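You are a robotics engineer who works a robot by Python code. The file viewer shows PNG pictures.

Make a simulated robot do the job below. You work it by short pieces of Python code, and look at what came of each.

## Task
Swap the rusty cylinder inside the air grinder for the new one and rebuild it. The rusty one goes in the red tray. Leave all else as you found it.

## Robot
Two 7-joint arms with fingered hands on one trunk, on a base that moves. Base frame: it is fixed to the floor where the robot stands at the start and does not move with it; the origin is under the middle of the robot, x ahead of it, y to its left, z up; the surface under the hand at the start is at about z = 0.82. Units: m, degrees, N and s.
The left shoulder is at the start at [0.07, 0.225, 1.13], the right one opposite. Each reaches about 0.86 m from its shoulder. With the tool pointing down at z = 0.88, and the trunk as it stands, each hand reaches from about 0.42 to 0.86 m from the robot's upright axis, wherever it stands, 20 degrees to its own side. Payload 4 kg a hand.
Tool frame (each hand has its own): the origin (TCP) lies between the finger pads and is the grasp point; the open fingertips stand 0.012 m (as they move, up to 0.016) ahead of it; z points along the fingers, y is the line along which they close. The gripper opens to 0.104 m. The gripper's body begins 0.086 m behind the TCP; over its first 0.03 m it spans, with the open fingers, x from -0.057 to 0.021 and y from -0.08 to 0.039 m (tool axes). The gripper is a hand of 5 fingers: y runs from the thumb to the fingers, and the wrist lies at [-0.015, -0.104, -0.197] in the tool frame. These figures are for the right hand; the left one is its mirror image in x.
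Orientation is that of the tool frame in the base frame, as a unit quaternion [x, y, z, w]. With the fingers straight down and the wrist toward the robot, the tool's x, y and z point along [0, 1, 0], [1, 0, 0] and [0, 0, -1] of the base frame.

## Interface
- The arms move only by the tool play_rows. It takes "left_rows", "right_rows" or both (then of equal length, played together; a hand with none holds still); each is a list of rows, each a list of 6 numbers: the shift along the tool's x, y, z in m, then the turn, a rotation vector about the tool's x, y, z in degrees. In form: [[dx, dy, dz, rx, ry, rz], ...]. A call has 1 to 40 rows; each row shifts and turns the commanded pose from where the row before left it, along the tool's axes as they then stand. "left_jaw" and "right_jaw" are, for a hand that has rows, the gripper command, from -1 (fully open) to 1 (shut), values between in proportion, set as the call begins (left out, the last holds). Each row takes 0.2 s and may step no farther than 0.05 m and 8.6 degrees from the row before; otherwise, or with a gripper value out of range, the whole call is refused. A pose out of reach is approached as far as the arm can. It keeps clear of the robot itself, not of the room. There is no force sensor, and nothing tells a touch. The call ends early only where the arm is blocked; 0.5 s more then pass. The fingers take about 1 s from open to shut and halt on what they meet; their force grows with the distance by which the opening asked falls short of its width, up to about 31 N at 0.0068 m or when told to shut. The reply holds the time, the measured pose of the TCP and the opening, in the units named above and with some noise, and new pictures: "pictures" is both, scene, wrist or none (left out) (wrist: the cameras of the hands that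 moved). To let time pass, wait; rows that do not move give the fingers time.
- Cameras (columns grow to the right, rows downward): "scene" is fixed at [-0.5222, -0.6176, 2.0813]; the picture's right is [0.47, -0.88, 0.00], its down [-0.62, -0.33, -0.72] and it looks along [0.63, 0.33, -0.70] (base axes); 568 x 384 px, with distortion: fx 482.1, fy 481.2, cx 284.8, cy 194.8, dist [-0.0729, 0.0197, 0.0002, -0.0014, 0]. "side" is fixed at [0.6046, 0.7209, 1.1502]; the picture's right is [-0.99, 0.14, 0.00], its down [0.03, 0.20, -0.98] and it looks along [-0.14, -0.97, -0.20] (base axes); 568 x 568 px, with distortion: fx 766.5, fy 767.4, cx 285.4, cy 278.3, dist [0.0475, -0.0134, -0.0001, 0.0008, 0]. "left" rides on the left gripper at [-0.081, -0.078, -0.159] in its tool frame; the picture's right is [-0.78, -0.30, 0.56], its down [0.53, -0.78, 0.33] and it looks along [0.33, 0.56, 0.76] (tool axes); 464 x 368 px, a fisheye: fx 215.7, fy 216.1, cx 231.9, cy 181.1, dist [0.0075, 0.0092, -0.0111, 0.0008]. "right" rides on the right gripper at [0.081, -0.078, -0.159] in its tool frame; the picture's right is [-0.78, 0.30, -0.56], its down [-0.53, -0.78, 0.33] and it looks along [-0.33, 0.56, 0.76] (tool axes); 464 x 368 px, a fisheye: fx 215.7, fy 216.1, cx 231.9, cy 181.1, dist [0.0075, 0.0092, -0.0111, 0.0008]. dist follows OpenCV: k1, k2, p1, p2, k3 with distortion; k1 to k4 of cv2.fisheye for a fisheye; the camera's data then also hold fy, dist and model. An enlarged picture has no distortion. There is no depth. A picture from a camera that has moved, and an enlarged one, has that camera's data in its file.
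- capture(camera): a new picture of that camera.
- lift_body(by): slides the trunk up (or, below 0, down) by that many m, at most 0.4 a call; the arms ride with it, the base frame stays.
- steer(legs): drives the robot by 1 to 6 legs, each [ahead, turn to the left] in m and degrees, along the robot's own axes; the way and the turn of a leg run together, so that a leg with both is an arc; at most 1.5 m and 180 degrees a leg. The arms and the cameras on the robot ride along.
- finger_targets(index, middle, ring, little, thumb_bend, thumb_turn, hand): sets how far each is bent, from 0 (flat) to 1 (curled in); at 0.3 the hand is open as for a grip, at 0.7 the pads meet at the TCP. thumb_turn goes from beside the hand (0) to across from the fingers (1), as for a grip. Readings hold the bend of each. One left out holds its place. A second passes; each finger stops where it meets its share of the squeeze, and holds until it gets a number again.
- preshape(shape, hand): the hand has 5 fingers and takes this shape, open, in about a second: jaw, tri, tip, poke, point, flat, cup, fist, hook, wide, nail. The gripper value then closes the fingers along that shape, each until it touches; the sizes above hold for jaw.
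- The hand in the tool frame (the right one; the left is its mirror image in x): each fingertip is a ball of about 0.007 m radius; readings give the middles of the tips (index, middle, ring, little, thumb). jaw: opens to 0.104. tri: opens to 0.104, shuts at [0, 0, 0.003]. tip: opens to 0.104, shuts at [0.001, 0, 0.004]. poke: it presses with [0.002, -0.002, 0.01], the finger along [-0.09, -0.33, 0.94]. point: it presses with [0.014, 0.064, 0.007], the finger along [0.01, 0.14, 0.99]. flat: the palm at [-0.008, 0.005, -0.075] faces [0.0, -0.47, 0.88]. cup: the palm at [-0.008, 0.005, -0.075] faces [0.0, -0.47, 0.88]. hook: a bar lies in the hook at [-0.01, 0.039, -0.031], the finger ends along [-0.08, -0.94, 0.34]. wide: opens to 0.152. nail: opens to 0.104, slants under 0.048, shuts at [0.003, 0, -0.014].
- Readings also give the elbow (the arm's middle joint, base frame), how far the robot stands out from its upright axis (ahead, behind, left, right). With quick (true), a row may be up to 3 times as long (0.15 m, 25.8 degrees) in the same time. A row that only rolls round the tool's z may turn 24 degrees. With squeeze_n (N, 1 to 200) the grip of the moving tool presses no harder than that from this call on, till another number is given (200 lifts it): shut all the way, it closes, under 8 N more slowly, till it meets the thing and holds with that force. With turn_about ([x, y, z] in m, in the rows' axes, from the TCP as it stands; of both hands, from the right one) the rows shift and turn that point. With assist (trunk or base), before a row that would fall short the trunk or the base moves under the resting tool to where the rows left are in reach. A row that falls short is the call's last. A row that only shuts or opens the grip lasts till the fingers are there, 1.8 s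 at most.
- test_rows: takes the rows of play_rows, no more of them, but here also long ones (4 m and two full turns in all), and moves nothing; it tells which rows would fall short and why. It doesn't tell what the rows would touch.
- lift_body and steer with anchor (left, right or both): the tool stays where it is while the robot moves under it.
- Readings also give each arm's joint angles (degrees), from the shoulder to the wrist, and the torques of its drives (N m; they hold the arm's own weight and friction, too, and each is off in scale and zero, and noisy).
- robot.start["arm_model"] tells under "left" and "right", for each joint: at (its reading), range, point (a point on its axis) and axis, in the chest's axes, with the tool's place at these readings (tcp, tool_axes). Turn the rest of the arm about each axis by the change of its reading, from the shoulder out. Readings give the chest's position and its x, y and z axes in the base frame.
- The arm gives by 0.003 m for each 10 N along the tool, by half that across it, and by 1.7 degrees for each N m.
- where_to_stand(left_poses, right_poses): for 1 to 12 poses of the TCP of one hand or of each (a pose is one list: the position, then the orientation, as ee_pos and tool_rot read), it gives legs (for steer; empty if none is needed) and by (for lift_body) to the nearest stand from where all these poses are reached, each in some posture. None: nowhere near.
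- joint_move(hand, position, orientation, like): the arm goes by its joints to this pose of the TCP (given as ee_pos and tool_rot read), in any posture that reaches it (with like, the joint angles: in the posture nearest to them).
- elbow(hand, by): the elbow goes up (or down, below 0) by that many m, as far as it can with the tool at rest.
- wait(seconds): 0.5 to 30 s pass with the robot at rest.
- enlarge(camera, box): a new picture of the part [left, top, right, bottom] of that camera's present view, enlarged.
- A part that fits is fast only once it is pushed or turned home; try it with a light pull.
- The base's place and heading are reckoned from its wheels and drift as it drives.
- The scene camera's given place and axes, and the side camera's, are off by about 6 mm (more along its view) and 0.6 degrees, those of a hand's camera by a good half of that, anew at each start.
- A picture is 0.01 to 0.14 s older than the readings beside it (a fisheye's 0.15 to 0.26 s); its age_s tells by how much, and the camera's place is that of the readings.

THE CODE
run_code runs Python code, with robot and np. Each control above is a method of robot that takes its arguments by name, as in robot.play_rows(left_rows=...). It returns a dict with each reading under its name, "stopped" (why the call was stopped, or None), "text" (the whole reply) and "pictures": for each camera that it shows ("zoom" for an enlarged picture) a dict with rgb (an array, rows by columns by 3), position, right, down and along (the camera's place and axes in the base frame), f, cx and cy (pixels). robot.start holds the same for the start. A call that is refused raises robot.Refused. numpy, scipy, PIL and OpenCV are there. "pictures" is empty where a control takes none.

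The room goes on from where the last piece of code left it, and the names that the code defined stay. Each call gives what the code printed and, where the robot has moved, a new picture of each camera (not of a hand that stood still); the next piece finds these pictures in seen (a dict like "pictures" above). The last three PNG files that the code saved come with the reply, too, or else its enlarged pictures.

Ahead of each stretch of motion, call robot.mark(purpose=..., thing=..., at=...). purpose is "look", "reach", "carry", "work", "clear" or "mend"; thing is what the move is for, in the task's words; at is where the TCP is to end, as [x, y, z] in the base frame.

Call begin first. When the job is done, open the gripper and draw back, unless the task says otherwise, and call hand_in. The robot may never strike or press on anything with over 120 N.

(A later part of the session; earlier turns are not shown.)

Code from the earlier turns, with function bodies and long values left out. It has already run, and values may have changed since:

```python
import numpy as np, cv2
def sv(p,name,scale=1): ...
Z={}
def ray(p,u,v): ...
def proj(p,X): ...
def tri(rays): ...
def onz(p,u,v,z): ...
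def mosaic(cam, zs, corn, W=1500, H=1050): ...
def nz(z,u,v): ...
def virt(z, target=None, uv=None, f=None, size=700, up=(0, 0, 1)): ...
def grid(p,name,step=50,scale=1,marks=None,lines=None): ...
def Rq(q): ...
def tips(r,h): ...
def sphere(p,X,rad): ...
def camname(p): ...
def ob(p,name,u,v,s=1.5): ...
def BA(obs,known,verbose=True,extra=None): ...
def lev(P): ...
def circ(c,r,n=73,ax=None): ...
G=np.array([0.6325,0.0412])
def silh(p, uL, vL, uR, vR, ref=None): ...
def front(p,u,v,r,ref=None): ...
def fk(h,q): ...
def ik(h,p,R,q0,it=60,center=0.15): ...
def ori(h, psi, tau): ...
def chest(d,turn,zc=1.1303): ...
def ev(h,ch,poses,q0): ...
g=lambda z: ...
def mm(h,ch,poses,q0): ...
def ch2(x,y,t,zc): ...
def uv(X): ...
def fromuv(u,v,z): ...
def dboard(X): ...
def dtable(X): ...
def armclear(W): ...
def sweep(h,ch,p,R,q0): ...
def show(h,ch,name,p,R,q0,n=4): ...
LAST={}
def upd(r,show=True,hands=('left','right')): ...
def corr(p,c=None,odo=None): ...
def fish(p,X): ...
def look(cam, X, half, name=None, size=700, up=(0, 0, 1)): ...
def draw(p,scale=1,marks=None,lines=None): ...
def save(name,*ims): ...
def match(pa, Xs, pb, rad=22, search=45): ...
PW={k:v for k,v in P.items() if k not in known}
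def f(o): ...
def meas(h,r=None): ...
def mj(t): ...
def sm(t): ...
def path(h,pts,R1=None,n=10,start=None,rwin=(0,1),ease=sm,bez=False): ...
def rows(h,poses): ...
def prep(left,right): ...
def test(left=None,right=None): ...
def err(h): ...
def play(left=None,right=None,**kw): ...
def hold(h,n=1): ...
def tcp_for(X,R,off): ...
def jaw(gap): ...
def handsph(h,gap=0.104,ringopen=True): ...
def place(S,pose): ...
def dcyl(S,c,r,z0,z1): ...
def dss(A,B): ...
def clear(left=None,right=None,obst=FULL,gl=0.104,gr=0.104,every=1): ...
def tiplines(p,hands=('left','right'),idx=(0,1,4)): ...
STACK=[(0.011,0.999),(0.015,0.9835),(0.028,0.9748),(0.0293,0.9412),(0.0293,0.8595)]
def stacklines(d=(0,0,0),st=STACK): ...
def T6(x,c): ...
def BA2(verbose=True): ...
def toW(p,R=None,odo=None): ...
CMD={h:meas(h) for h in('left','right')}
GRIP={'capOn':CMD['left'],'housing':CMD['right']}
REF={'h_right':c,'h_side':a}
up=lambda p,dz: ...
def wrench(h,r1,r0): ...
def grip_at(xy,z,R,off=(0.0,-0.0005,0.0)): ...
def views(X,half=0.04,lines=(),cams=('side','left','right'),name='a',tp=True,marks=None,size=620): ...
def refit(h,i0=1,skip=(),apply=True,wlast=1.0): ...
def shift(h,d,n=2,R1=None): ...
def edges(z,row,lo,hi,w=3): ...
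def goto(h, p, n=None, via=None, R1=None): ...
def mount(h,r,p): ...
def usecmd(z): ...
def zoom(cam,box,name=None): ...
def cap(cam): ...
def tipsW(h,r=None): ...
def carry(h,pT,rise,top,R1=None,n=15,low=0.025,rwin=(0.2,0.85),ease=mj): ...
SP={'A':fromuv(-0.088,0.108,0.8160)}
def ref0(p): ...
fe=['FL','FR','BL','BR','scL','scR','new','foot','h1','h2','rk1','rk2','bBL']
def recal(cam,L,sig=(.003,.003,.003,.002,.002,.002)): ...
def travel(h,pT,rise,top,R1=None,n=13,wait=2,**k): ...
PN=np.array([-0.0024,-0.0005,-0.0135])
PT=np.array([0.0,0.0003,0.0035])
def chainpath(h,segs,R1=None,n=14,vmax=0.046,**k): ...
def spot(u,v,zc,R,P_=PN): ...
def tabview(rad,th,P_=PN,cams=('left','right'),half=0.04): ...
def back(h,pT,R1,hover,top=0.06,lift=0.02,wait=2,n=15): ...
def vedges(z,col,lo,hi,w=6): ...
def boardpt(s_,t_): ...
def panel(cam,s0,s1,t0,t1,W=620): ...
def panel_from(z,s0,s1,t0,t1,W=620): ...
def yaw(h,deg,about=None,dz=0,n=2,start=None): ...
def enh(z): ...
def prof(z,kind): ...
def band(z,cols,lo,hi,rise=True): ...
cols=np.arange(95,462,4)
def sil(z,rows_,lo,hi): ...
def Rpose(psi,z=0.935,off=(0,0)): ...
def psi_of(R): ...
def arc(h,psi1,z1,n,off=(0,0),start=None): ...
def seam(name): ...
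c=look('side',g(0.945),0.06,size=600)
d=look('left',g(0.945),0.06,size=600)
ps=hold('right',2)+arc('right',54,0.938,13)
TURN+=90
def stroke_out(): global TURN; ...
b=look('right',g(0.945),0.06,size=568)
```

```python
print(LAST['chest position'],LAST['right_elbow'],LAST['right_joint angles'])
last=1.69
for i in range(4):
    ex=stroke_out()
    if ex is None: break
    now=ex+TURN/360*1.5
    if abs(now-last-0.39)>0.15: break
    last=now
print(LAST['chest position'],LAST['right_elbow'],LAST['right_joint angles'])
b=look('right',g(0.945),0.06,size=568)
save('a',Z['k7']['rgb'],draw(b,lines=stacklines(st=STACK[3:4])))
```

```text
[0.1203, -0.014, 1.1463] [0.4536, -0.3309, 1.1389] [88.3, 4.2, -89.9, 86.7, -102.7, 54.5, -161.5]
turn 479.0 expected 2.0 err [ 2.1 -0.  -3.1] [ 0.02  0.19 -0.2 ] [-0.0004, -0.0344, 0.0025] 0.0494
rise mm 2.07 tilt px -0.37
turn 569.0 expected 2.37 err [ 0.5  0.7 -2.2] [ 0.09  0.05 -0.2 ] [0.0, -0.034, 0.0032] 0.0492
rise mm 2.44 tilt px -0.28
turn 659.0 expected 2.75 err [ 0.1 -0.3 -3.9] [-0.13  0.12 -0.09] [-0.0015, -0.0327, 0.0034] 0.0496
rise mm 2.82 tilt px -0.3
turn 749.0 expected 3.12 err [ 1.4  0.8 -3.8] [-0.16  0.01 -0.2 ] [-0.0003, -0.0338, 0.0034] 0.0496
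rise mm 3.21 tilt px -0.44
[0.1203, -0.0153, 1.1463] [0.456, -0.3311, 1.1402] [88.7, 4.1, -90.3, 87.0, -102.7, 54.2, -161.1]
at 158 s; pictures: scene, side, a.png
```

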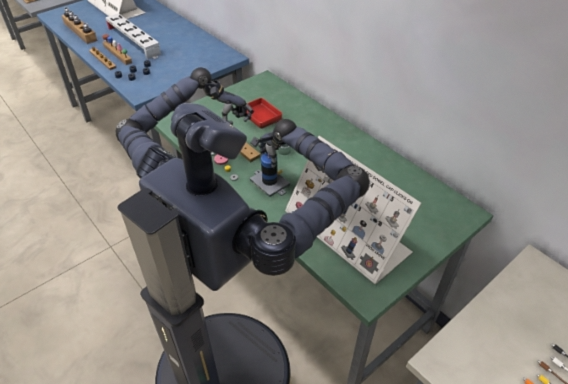

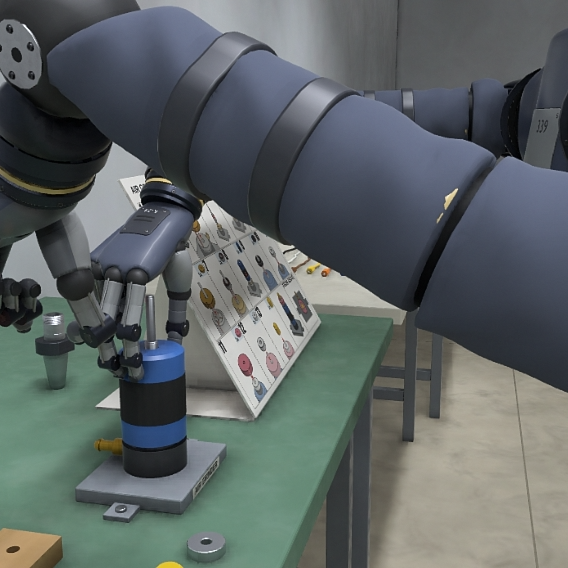

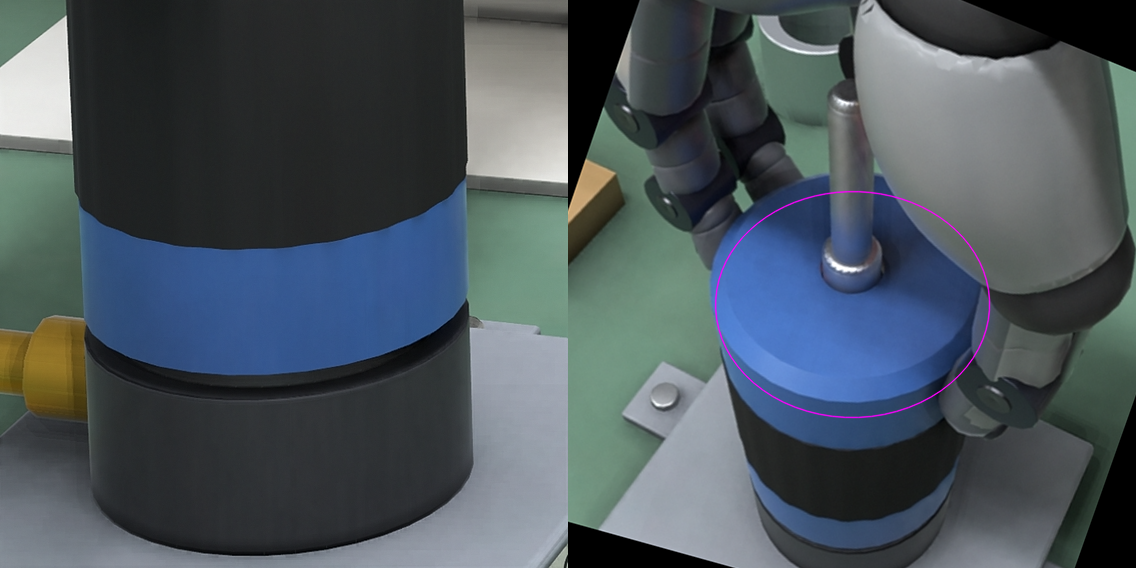

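```python
def stroke_out():
    global TURN
    z0=0.935+TURN/360*0.0015
    ps=shift('right',[0,0,-0.0025],1);ps+=[ps[-1]];ps+=arc('right',-36,z0,13,start=ps[-1])
    k=prep(None,ps);ra=upd(robot.play_rows(**k,right_jaw=jaw(0.072)),False);CMD['right']=ps[-1]
    print('open err',*err('right'))
    if ra['stopped']: return None
    ps=hold('right',1)+arc('right',54,z0+0.004,13)
    k=prep(None,ps);r=upd(robot.play_rows(**k,right_jaw=1,squeeze_n=16),False);CMD['right']=ps[-1];TURN+=90
    print('turn',TURN,'expected',round(TURN/360*1.5,2),'err',*err('right'),r['right_joint torques'])
    return seam('k7')-TURN/360*1.5
last=3.21
for i in range(4):
    ex=stroke_out()
    if ex is None: break
    now=ex+TURN/360*1.5
    if abs(now-last-0.39)>0.12: break
    last=now
b=look('right',g(0.945),0.06,size=568)
save('a',Z['k7']['rgb'],draw(b,lines=stacklines(st=STACK[3:4])))
```

```text
open err [-0.1 -1.   0.4] [-0.08  0.22 -0.2 ]
turn 839.0 expected 3.5 err [ 2.3  0.7 -4.2] [0.12 0.16 0.16] [17.34, -1.29, 10.17, 0.07, 0.05, -0.95, -0.04]
rise mm 3.6 tilt px -0.46
open err [-1.4  0.8 -1. ] [-0.03  0.12  0.16]
turn 929.0 expected 3.87 err [ 0.5  0.3 -3.5] [-0.27  0.05 -0.09] [18.58, -0.63, 11.34, -0.65, -0.22, -1.34, -0.05]
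rise mm 3.99 tilt px -0.48
open err [-0.3 -0.3 -1.5] [ 0.02  0.27 -0.05]
turn 1019.0 expected 4.25 err [-0.2  0.5 -4. ] [-0.13  0.12 -0.2 ] [18.85, -0.49, 11.51, -0.81, -0.54, -1.68, -0.14]
rise mm 4.37 tilt px -0.51
open err [-0.3  0.2 -2.4] [-0.03  0.38 -0.2 ]
turn 1109.0 expected 4.62 err [ 1.1  0.5 -2.2] [ 0.09  0.05 -0.2 ] [16.0, -0.12, 8.98, 0.11, -0.27, -0.84, -0.04]
rise mm 8.03 tilt px -1.09
at 188 s; pictures: scene, side, a.png
```

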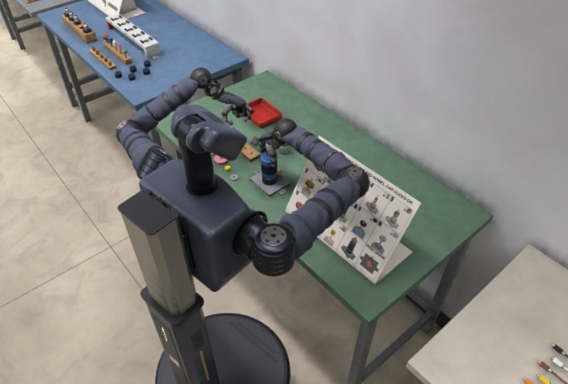

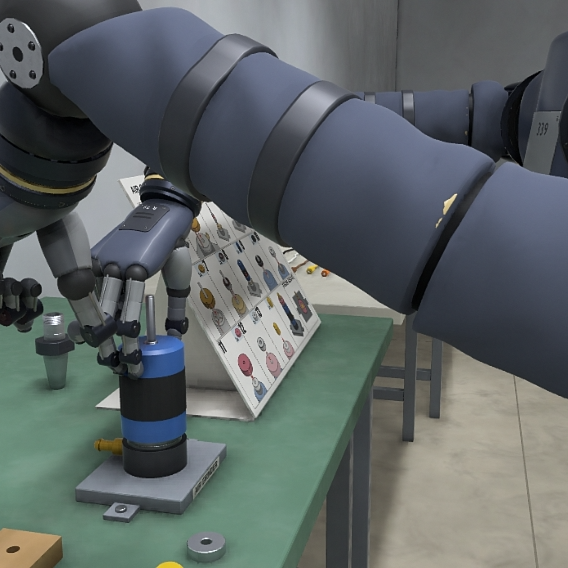

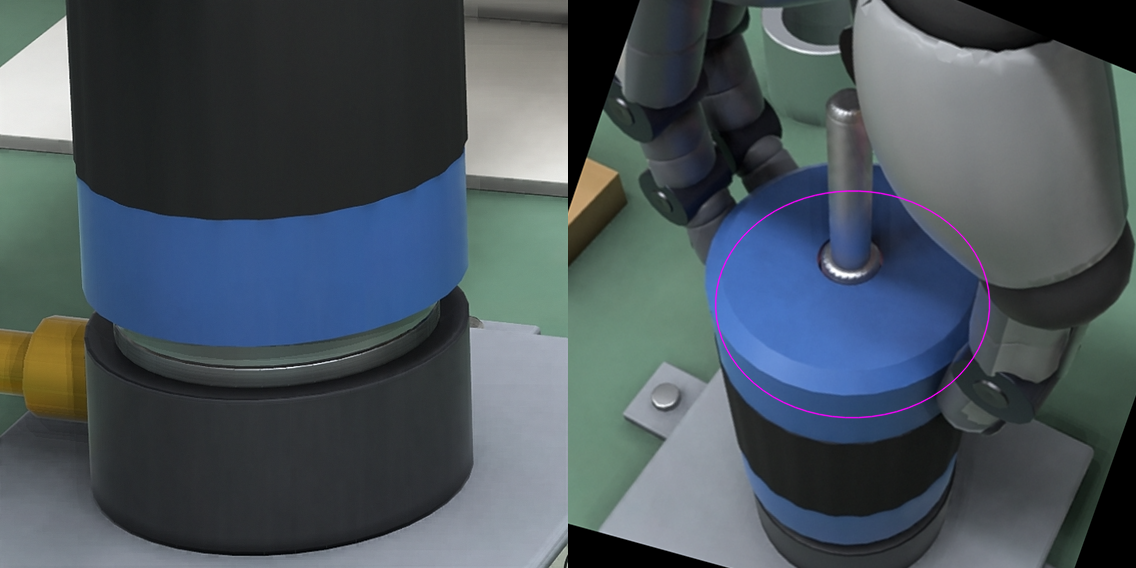

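```python
GRIP['H_free']=CMD['right'];REF['H_free_right']=b;REF['H_free_side']=Z['k7'];rH=dict(LAST)
p0=CMD['right'][0];pk=up(GRIP['park'][0],0.002)
pr=chainpath('right',[[up(p0,0.14)],[up(p0,0.165),up(pk,0.015),pk]],GRIP['park'][1],n=22,ease=sm,rwin=(0.4,1),vmax=0.03)
print(np.round([p for p,R in pr],3));test(None,pr)
robot.mark(purpose='carry',thing='grinder housing',at=pk.tolist())
r=play(None,pr,squeeze_n=20)
views(g(0.93),0.08,tp=False)
```

```text
[[ 0.632  0.041  0.945]
 [ 0.632  0.041  0.952]
 [ 0.632  0.041  0.961]
 [ 0.632  0.041  0.974]
 [ 0.632  0.041  0.99 ]
 [ 0.632  0.041  1.008]
 [ 0.632  0.041  1.029]
 [ 0.632  0.041  1.051]
 [ 0.632  0.041  1.074]
 [ 0.626  0.032  1.092]
 [ 0.613  0.012  1.097]
 [ 0.6   -0.008  1.099]
 [ 0.586 -0.027  1.1  ]
 [ 0.573 -0.047  1.1  ]
 [ 0.561 -0.065  1.1  ]
 [ 0.55  -0.082  1.099]
 [ 0.54  -0.097  1.098]
 [ 0.531 -0.11   1.096]
 [ 0.524 -0.12   1.094]
 [ 0.519 -0.128  1.092]
 [ 0.515 -0.133  1.089]
 [ 0.515 -0.134  1.087]]
right_rows 22 max step 0.0243 3.87
every row is in reach
right fingertips at the last pose, as now bent (base frame): [[0.545, -0.111, 1.081], [0.55, -0.128, 1.081], [0.522, -0.155, 1.152], [0.524, -0.167, 1.156], [0.485, -0.142, 1.083]]
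right at [ 0.5149 -0.1342  1.0842] err [-0.  -0.5 -3. ] [-0.03  0.24 -0.05] gap 0.0475 
   q [108.1, 34.7, -79.6, 125.6, -97.7, 79.3, -118.7] elbow [0.355, -0.4766, 1.2354] 
   tq [12.96, -0.68, 7.28, -3.03, -0.82, -0.34, -0.05] 
   tips [[0.0094, 0.0328, 0.0042], [-0.0087, 0.0315, 0.0039], [-0.0246, -0.0039, -0.0657], [-0.0364, -0.006, -0.0699], [0.0005, -0.0332, 0.0028]]
t 193.0 chest z 1.1432
["right joints allow a turn about the tool's z of: [340.0, -40.0]"]
at 193 s; pictures: scene, right, side, a.png
```

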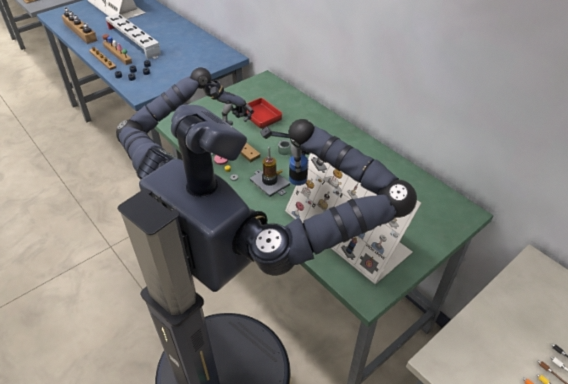

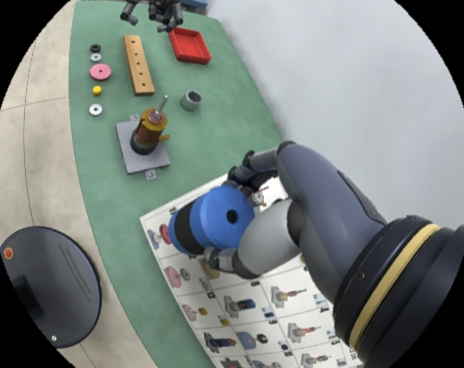

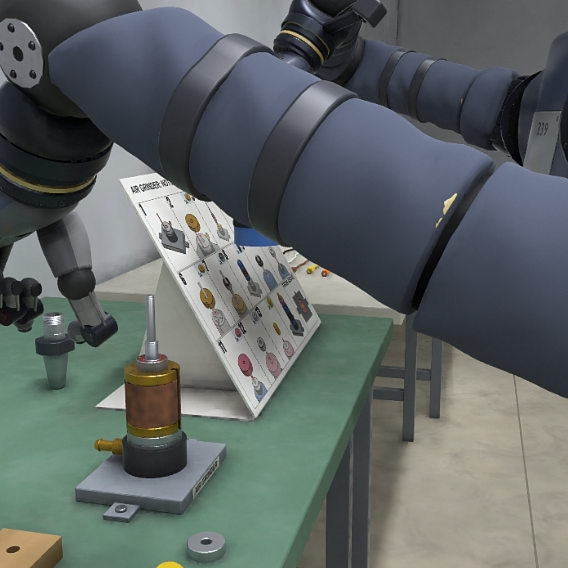

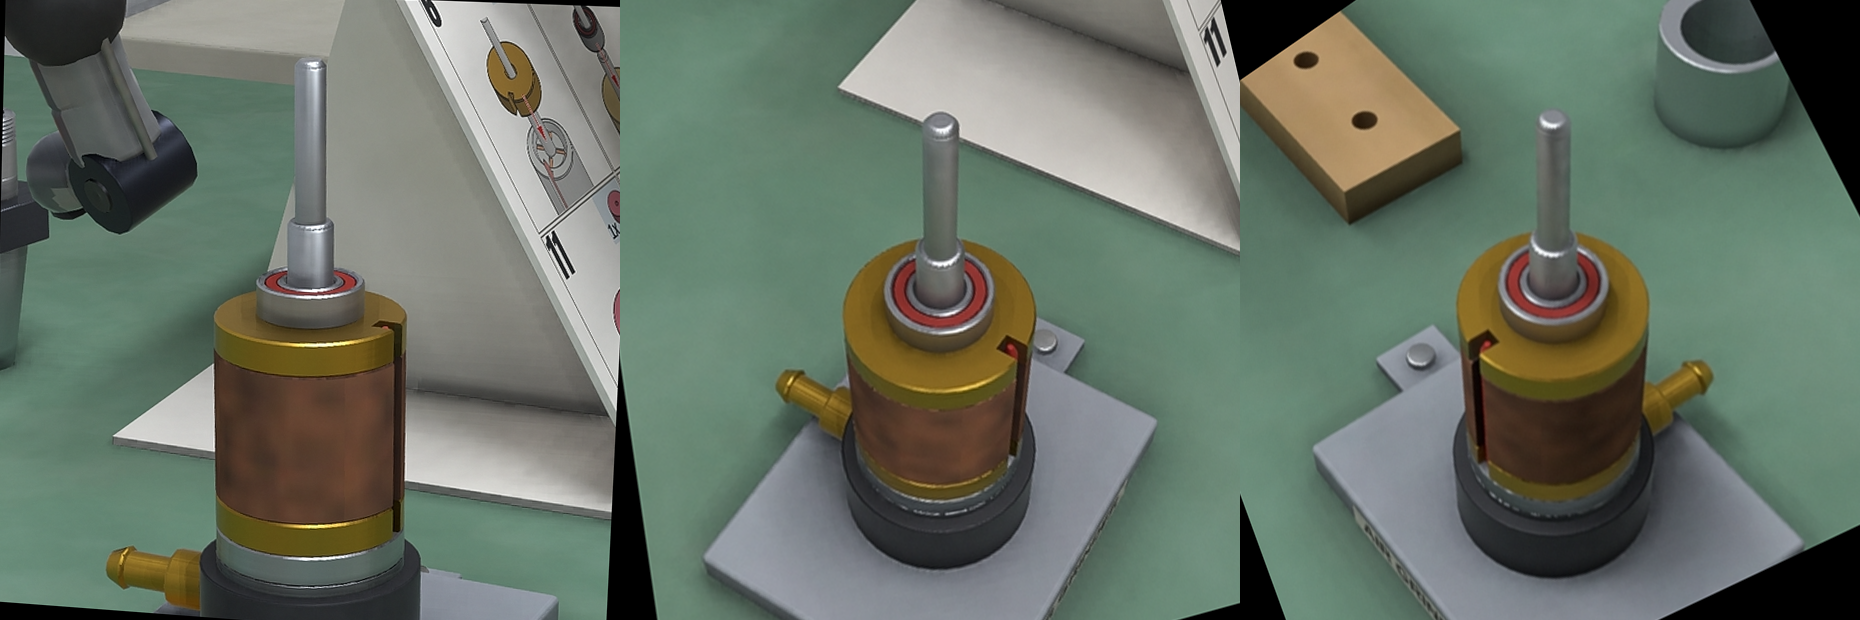

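```python
HOFF=np.array([0,0,-0.002])
CMD['right']=(CMD['right'][0]+HOFF,CMD['right'][1]);GRIP['H_free']=(GRIP['H_free'][0]+HOFF,GRIP['H_free'][1]);GRIP['park2']=CMD['right']
zoom('side',[105,345,200,440],'i1');zoom('side',[108,385,203,480],'i2')
b=look('right',g(0.88),0.1,size=800)
save('a',Z['i1']['rgb'],Z['i2']['rgb']);save('b',draw(b,marks=[PW[k] for k in fe]+[g(0.996)]))
a=look('left',g(0.925),0.035,size=700);c=look('right',g(0.925),0.035,size=700);save('c',draw(a),draw(c))
```

```text
at 193 s; pictures: a.png, b.png, c.png
```

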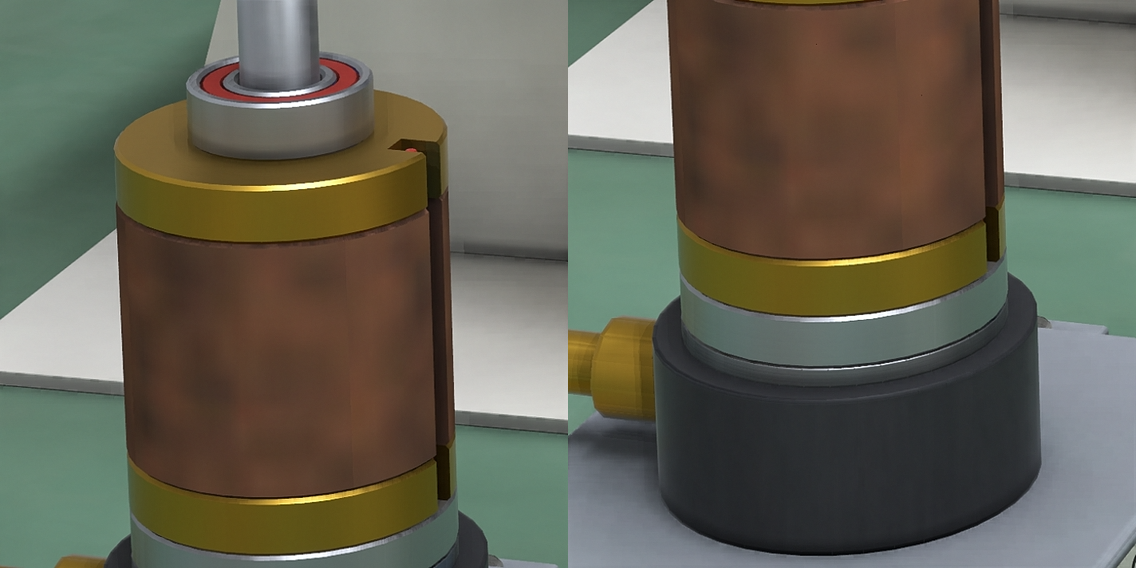

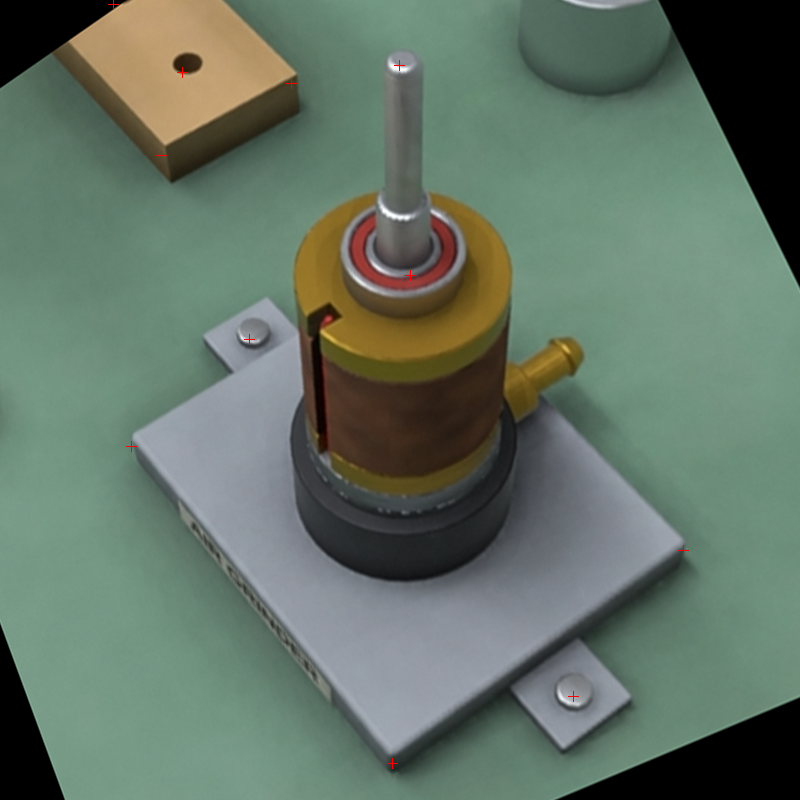

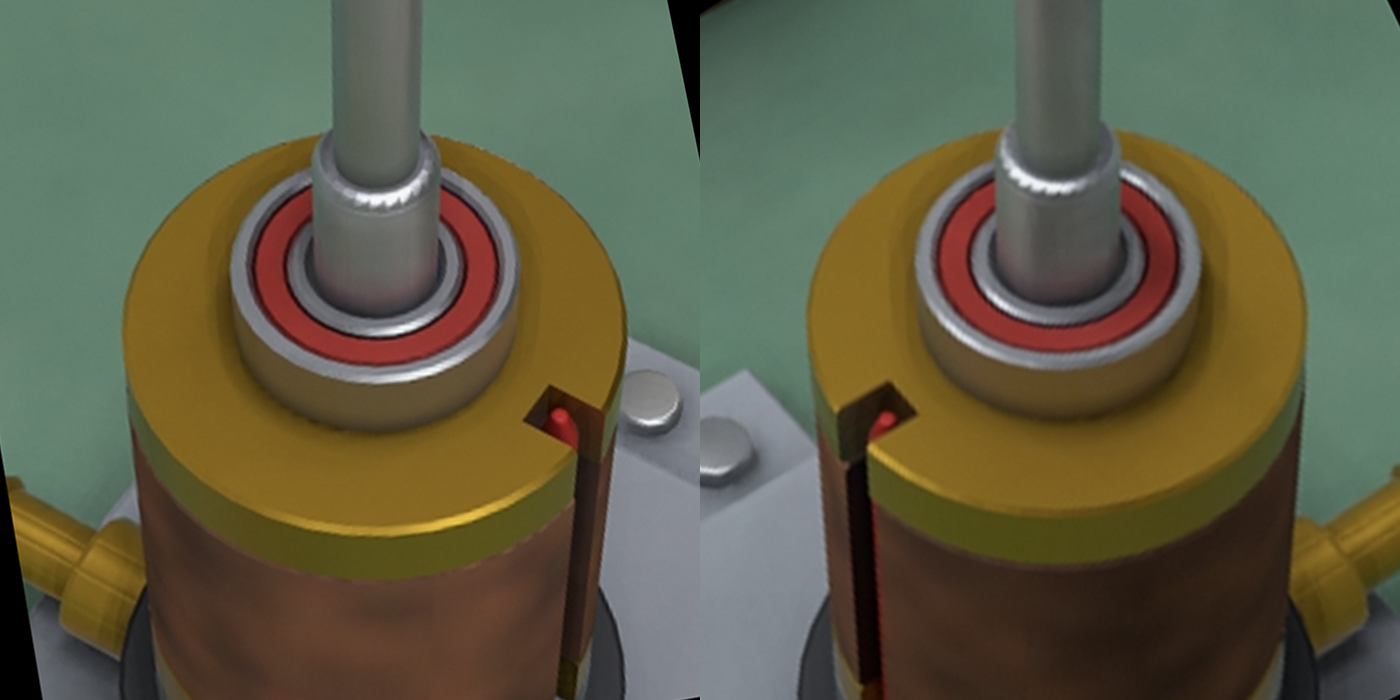

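```python
i1,i2=Z['i1'],Z['i2']
print('bearing',silh(i1,186,86,373,75),front(i1,282,105,.014),front(i1,283,160,.014))
print('plate',silh(i1,114,150,447,130),front(i1,285,188,.025),front(i1,287,243,.025),'cyl bottom',front(i1,293,498,.025),'rear plate bottom',front(i1,295,554,.025))
print('cyl',silh(i1,121,330,452,310),'rear',silh(i1,128,480,456,462),'boss',silh(i2,681-568,300,1007-568,285),front(i2,280,367,.025))
recal('right',[(b,'scL',253,330),(b,'scR',574,690),(b,'FL',134,439),(b,'BR',684,544),(b,'FR',393,758),(b,'rk1',169,147),(b,'rk2',297,76),(b,'h1',187,63),(b,g(0.996),403,60)],sig=(.003,.003,.003,.005,.005,.005))
cc=corr(c);zt=0.9268
N=np.array([onz(cc,u-700,v,zt) for u,v in[(838,409),(888,381),(917,412),(867,444)]]);ctr=onz(cc,1057-700,316,zt)
print(ctr,np.round((N-ctr)[:,:2]*1000,1).tolist(),np.degrees(np.arctan2(*(N.mean(0)-ctr)[1::-1])))
ca=corr(a);N=np.array([onz(ca,u,v,zt) for u,v in[(604,412),(551,385),(525,420),(577,447)]]);ctr2=onz(ca,375,328,zt)
print(ctr2,np.degrees(np.arctan2(*(N.mean(0)-ctr2)[1::-1])))
D1,e=tri([ray(corr(i1),411,150),ray(cc,887-700,416)]);print(D1,e,np.linalg.norm(D1[:2]-G),np.degrees(np.arctan2(*(D1[:2]-G)[::-1])))
```

```text
bearing {'r': np.float64(13.95), 'off': np.float64(-0.11), 'z': np.float64(0.9375)} 0.9379 0.9294
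plate {'r': np.float64(24.9), 'off': np.float64(-0.04), 'z': np.float64(0.9283)} 0.9287 0.9202 cyl bottom 0.8805 rear plate bottom 0.8716
cyl {'r': np.float64(24.96), 'off': np.float64(0.04), 'z': np.float64(0.8995)} rear {'r': np.float64(24.9), 'off': np.float64(0.05), 'z': np.float64(0.875)} boss {'r': np.float64(24.83), 'off': np.float64(0.03), 'z': np.float64(0.8652)} 0.8634
right [ 1.1 -0.3 -0.2] [-0.04 -0.22 -0.43] [-0.3  1.3 -0.   0.6  0.4 -0.8  1.1  0.5 -0.1 -2.6 -2.6  0.3 -0.2 -0.9
  0.3  1.1  0.2 -0.2]
[0.63349154 0.0418627  0.9268    ] [[-20.9, 12.7], [-15.5, 10.3], [-17.3, 5.8], [-23.1, 8.0]] 154.333640591989
[0.63025827 0.03942107 0.9268    ] 158.94130780384663
[0.61316775 0.04935242 0.92825844] [0.00019701961235324658, 0.00019701961235310485] 0.020980892715484468 157.13480871153868
at 193 s; pictures: none, as the robot has not moved
```

```python
a=look('side',fromuv(-0.088,0.108,0.825),0.03,size=600);b=look('right',fromuv(-0.088,0.108,0.825),0.03,size=600)
cA=fromuv(-0.088,0.108,0)+np.array([0,0,0]);cA=GRIP['A_table'][0]+GRIP['A_table'][1]@PN
save('b',*[draw(p,lines=[circ([cA[0],cA[1],0.8292],0.015)]) for p in(a,b)]);print(cA)
RPl=ori('left',-55,0);pP=tcp_for(g(0.9258),RPl,PT)+[-0.0005,0,0]
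robot.mark(purpose='reach',thing='front end plate with bearing',at=pP.tolist())
r=upd(robot.preshape(shape='tri',hand='left'),False)
p0=CMD['left'][0]
pl=chainpath('left',[[p0+[-0.01,-0.05,0.04],up(pP,0.13),up(pP,0.065)],[pP]],RPl,n=14,ease=mj,rwin=(0,0.55))
OB4=[(G,0.029,0.82,0.86),(G,0.025,0.86,0.929),(G,0.014,0.92,0.938),(G,0.006,0.92,0.954),(G,0.004,0.94,0.997)]
clear(pl,None,obst=OB4,gl=0.062,every=2)
r=play(pl,left_jaw=jaw(0.062))
PL=[circ(g(0.9287),0.025),circ(g(0.9202),0.025)]
views(g(0.935),0.055,PL)
```

```text
[0.58988924 0.172865   0.82829072]
 0 hands  293 | L [0.69  0.199 1.001] board  289 table  166 obst  138
 2 hands  277 | L [0.686 0.185 1.01 ] board  269 table  177 obst  125
 4 hands  226 | L [0.673 0.144 1.029] board  219 table  197 obst   86
 6 hands  155 | L [0.649 0.082 1.036] board  150 table  204 obst   40
 8 hands  119 | L [0.632 0.041 0.995] board  103 table  163 obst   26
10 hands  131 | L [0.632 0.041 0.948] board  101 table  116 obst   13
12 hands  137 | L [0.632 0.041 0.93 ] board  101 table   99 obst    6
13 hands  137 | L [0.632 0.041 0.929] board  101 table   98 obst    6
left at [0.6335 0.042  0.9311] err [1.7 0.6 1.8] [-0.1   0.05 -0.04] gap 0.0613 
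   q [45.4, 52.0, -38.0, 121.3, 66.4, -78.2, 11.5] elbow [0.4591, 0.3947, 1.0053] 
   tq [17.72, 4.56, 4.21, 1.28, -0.38, 0.7, 0.22] 
   tips [[-0.009, 0.038, 0.0039], [0.0091, 0.0374, 0.004], [0.0247, -0.0076, -0.0548], [0.0364, -0.008, -0.0616], [0.0001, -0.0381, 0.0026]]
t 197.3 chest z 1.1432
["left joints allow a turn about the tool's z of: [190.0, -140.0]"]
at 197 s; pictures: scene, left, side, b.png, a.png
```

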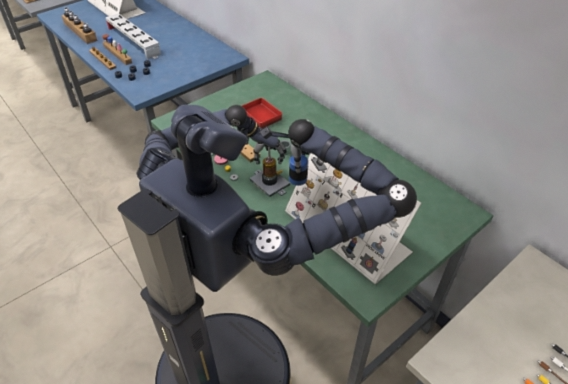

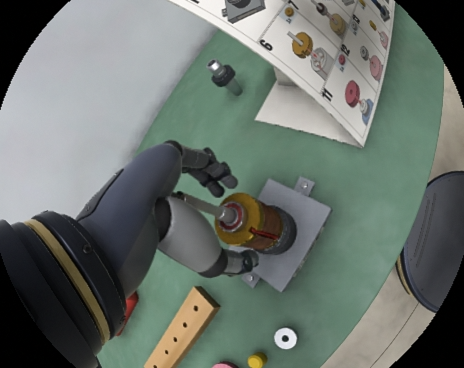

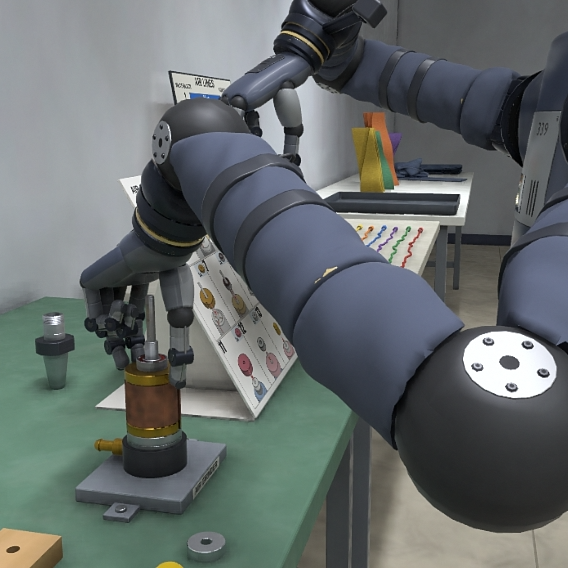

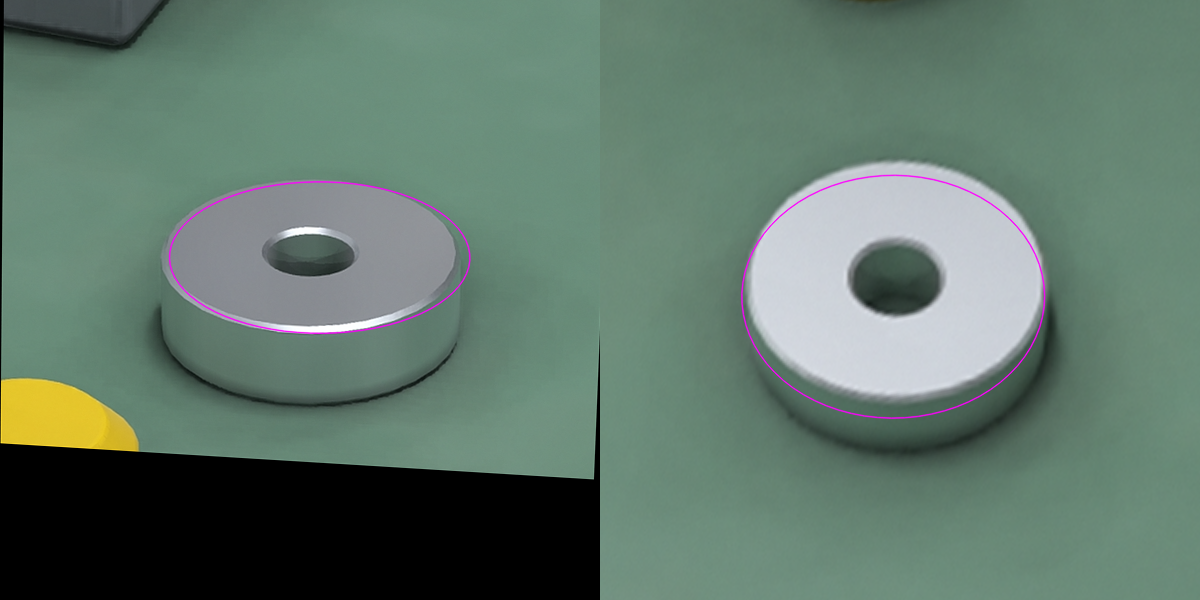

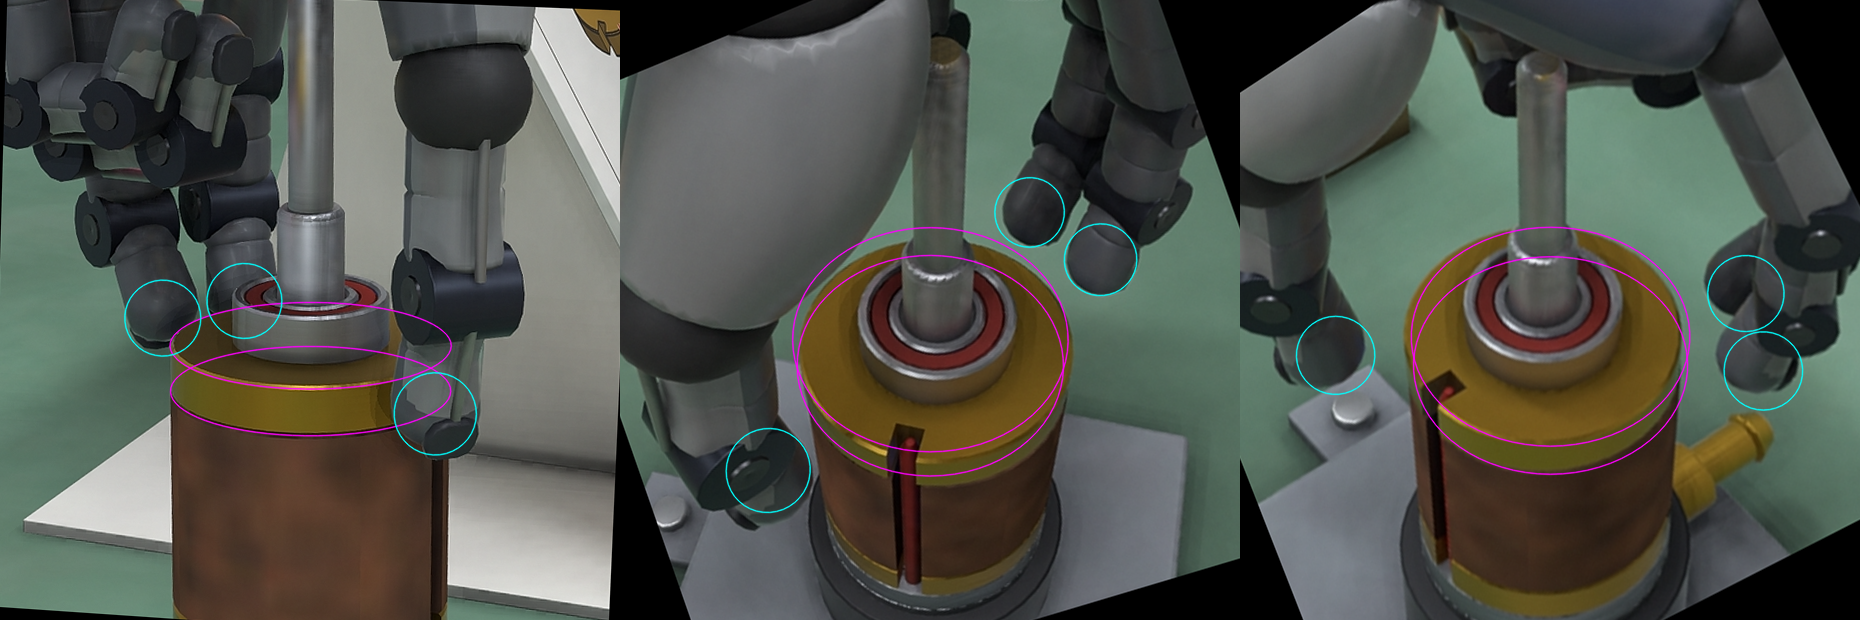

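```python
ps=shift('left',[-0.0006,-0.0006,-0.0013],1)
r=play(ps)
r=play(hold('left'),left_jaw=1,squeeze_n=9);r0=dict(LAST);GRIP['P_on']=CMD['left']
robot.mark(purpose='carry',thing='front end plate with bearing',at=up(CMD['left'][0],0.005).tolist())
r=play(shift('left',[0,0,0.005],2));print(wrench('left',LAST,r0))
views(g(0.93),0.045,[circ(g(0.9337),0.025),circ(g(0.9202),0.025)])
```

```text
left at [0.6315 0.0418 0.9295] err [0.3 1.  1.5] [-0.1   0.05 -0.04] gap 0.0613 
   q [45.2, 51.9, -38.1, 121.4, 66.2, -78.1, 11.6] elbow [0.4591, 0.3947, 1.0053] 
   tq [17.97, 4.65, 4.34, 1.41, -0.35, 0.77, 0.2] 
   tips [[-0.009, 0.038, 0.0039], [0.0091, 0.0374, 0.004], [0.0247, -0.0076, -0.0548], [0.0364, -0.008, -0.0616], [0.0001, -0.0381, 0.0026]]
t 197.6 chest z 1.1432
["left joints allow a turn about the tool's z of: [190.0, -140.0]"]
left at [0.6313 0.0412 0.9301] err [0.1 0.4 2.1] [-0.1   0.05 -0.04] gap 0.0431 
   q [45.2, 51.9, -38.2, 121.4, 66.1, -78.1, 11.7] elbow [0.4585, 0.3956, 1.0058] 
   tq [18.49, 5.25, 4.29, 0.73, -0.3, 0.68, 0.16] 
   tips [[-0.0094, 0.0285, 0.0031], [0.0088, 0.028, 0.004], [0.0245, -0.0068, -0.0602], [0.0363, -0.007, -0.0662], [-0.0009, -0.03, 0.0027]]
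t 199.1 chest z 1.1432
["left joints allow a turn about the tool's z of: [190.0, -140.0]"]
left at [0.63   0.0401 0.9321] err [-1.2 -0.8 -0.9] [-0.1   0.05 -0.04] gap 0.0427 
   q [45.7, 51.7, -38.1, 121.5, 66.3, -78.6, 11.9] elbow [0.4591, 0.3946, 1.0034] 
   tq [19.42, 4.57, 4.69, 1.44, -0.19, 0.84, 0.18] 
   tips [[-0.0094, 0.0285, 0.0031], [0.0088, 0.028, 0.004], [0.0253, -0.0058, -0.0652], [0.0349, -0.0058, -0.0703], [-0.0009, -0.03, 0.0027]]
t 200.0 chest z 1.1432
["left joints allow a turn about the tool's z of: [190.0, -140.0]"]
(array([-0.8, -2.1,  2.6]), array([ 0.49, -0.  ,  0.1 ]))
at 200 s; pictures: scene, left, side, a.png
```

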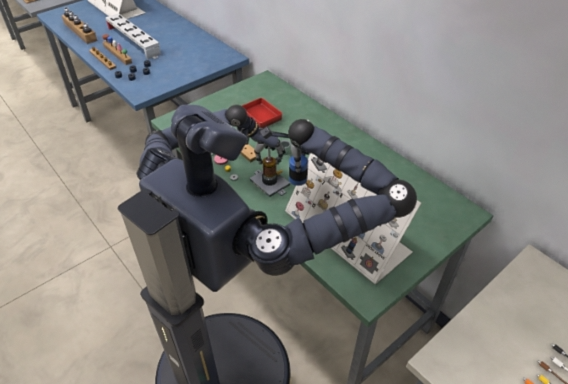

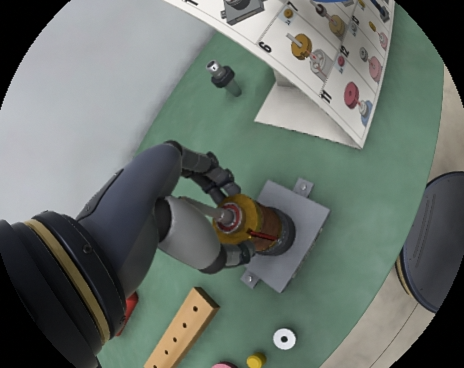

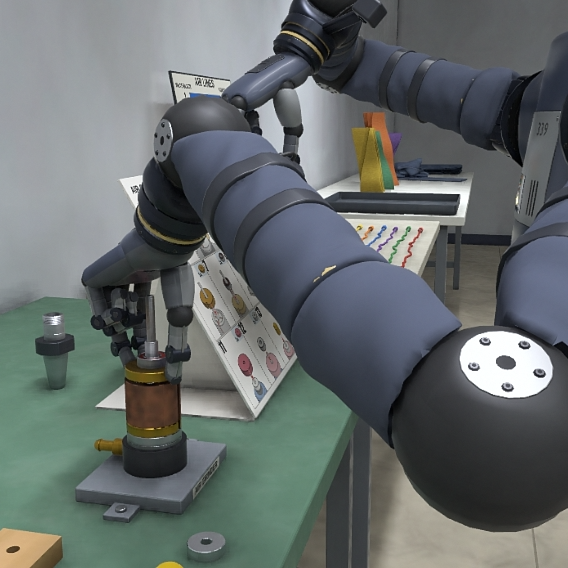

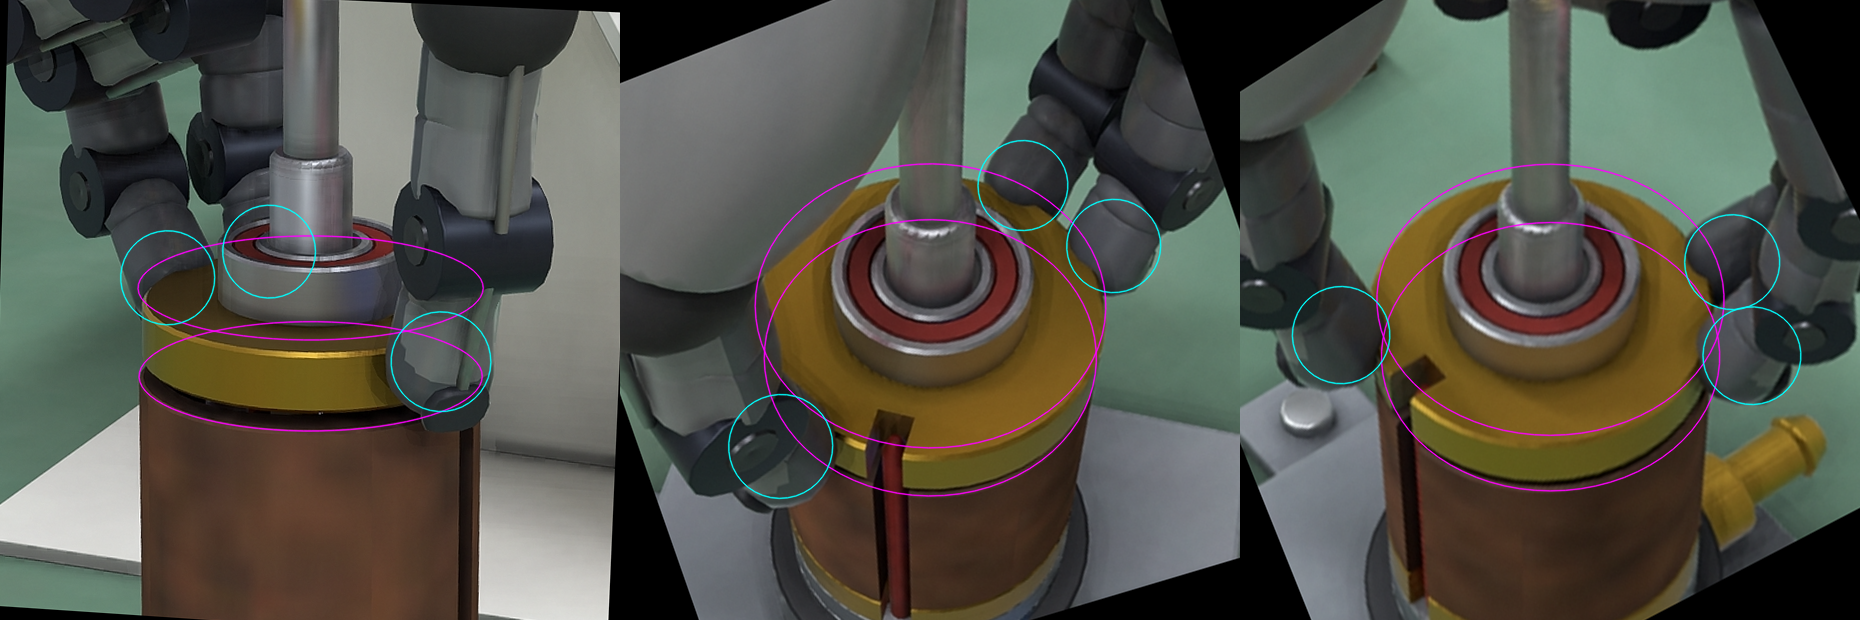

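```python
p0=CMD['left'][0]
SP['P']=np.array([0.591+p0[0]-G[0]+0.0004,0.1735+p0[1]-G[1],0.8390])
pl=chainpath('left',[[up(p0,0.078)+[0.0003,0,0]],[up(p0,0.115),up(SP['P'],0.22),up(SP['P'],0.03)],[SP['P']]],None,n=20,ease=sm,vmax=0.028)
print(len(pl),np.round([p for p,R in pl],3)[4:14])
robot.mark(purpose='carry',thing='front end plate with bearing',at=SP['P'].tolist())
r=play(pl);GRIP['P_table']=CMD['left']
c0=[0.591,0.1735]
views([*c0,0.835],0.045,[circ([*c0,0.8382],0.025),circ([*c0,0.8296],0.025)])
a=look('right',g(0.92),0.04,size=700);b=look('side',g(0.91),0.045,size=700);save('b',draw(a),draw(b))
```

```text
20 [[0.631 0.041 0.991]
 [0.631 0.041 1.013]
 [0.627 0.056 1.029]
 [0.619 0.08  1.033]
 [0.611 0.105 1.026]
 [0.604 0.127 1.011]
 [0.599 0.145 0.99 ]
 [0.595 0.157 0.967]
 [0.593 0.165 0.942]
 [0.591 0.17  0.918]]
left at [0.5898 0.1725 0.8403] err [-0.3 -0.6  1.3] [-0.1   0.05 -0.04] gap 0.0416 
   q [10.5, 83.2, -29.0, 124.8, 76.3, -42.1, -3.9] elbow [0.3415, 0.4996, 1.1018] 
   tq [11.51, 14.29, 4.4, 0.7, -0.07, 0.7, 0.14] 
   tips [[-0.0094, 0.0285, 0.0031], [0.0088, 0.028, 0.004], [0.0255, -0.0044, -0.0652], [0.0373, -0.0063, -0.0705], [-0.0009, -0.03, 0.0027]]
t 204.3 chest z 1.1466
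["left joints allow a turn about the tool's z of: [190.0, -90.0]"]
at 204 s; pictures: scene, left, side, a.png, b.png
```

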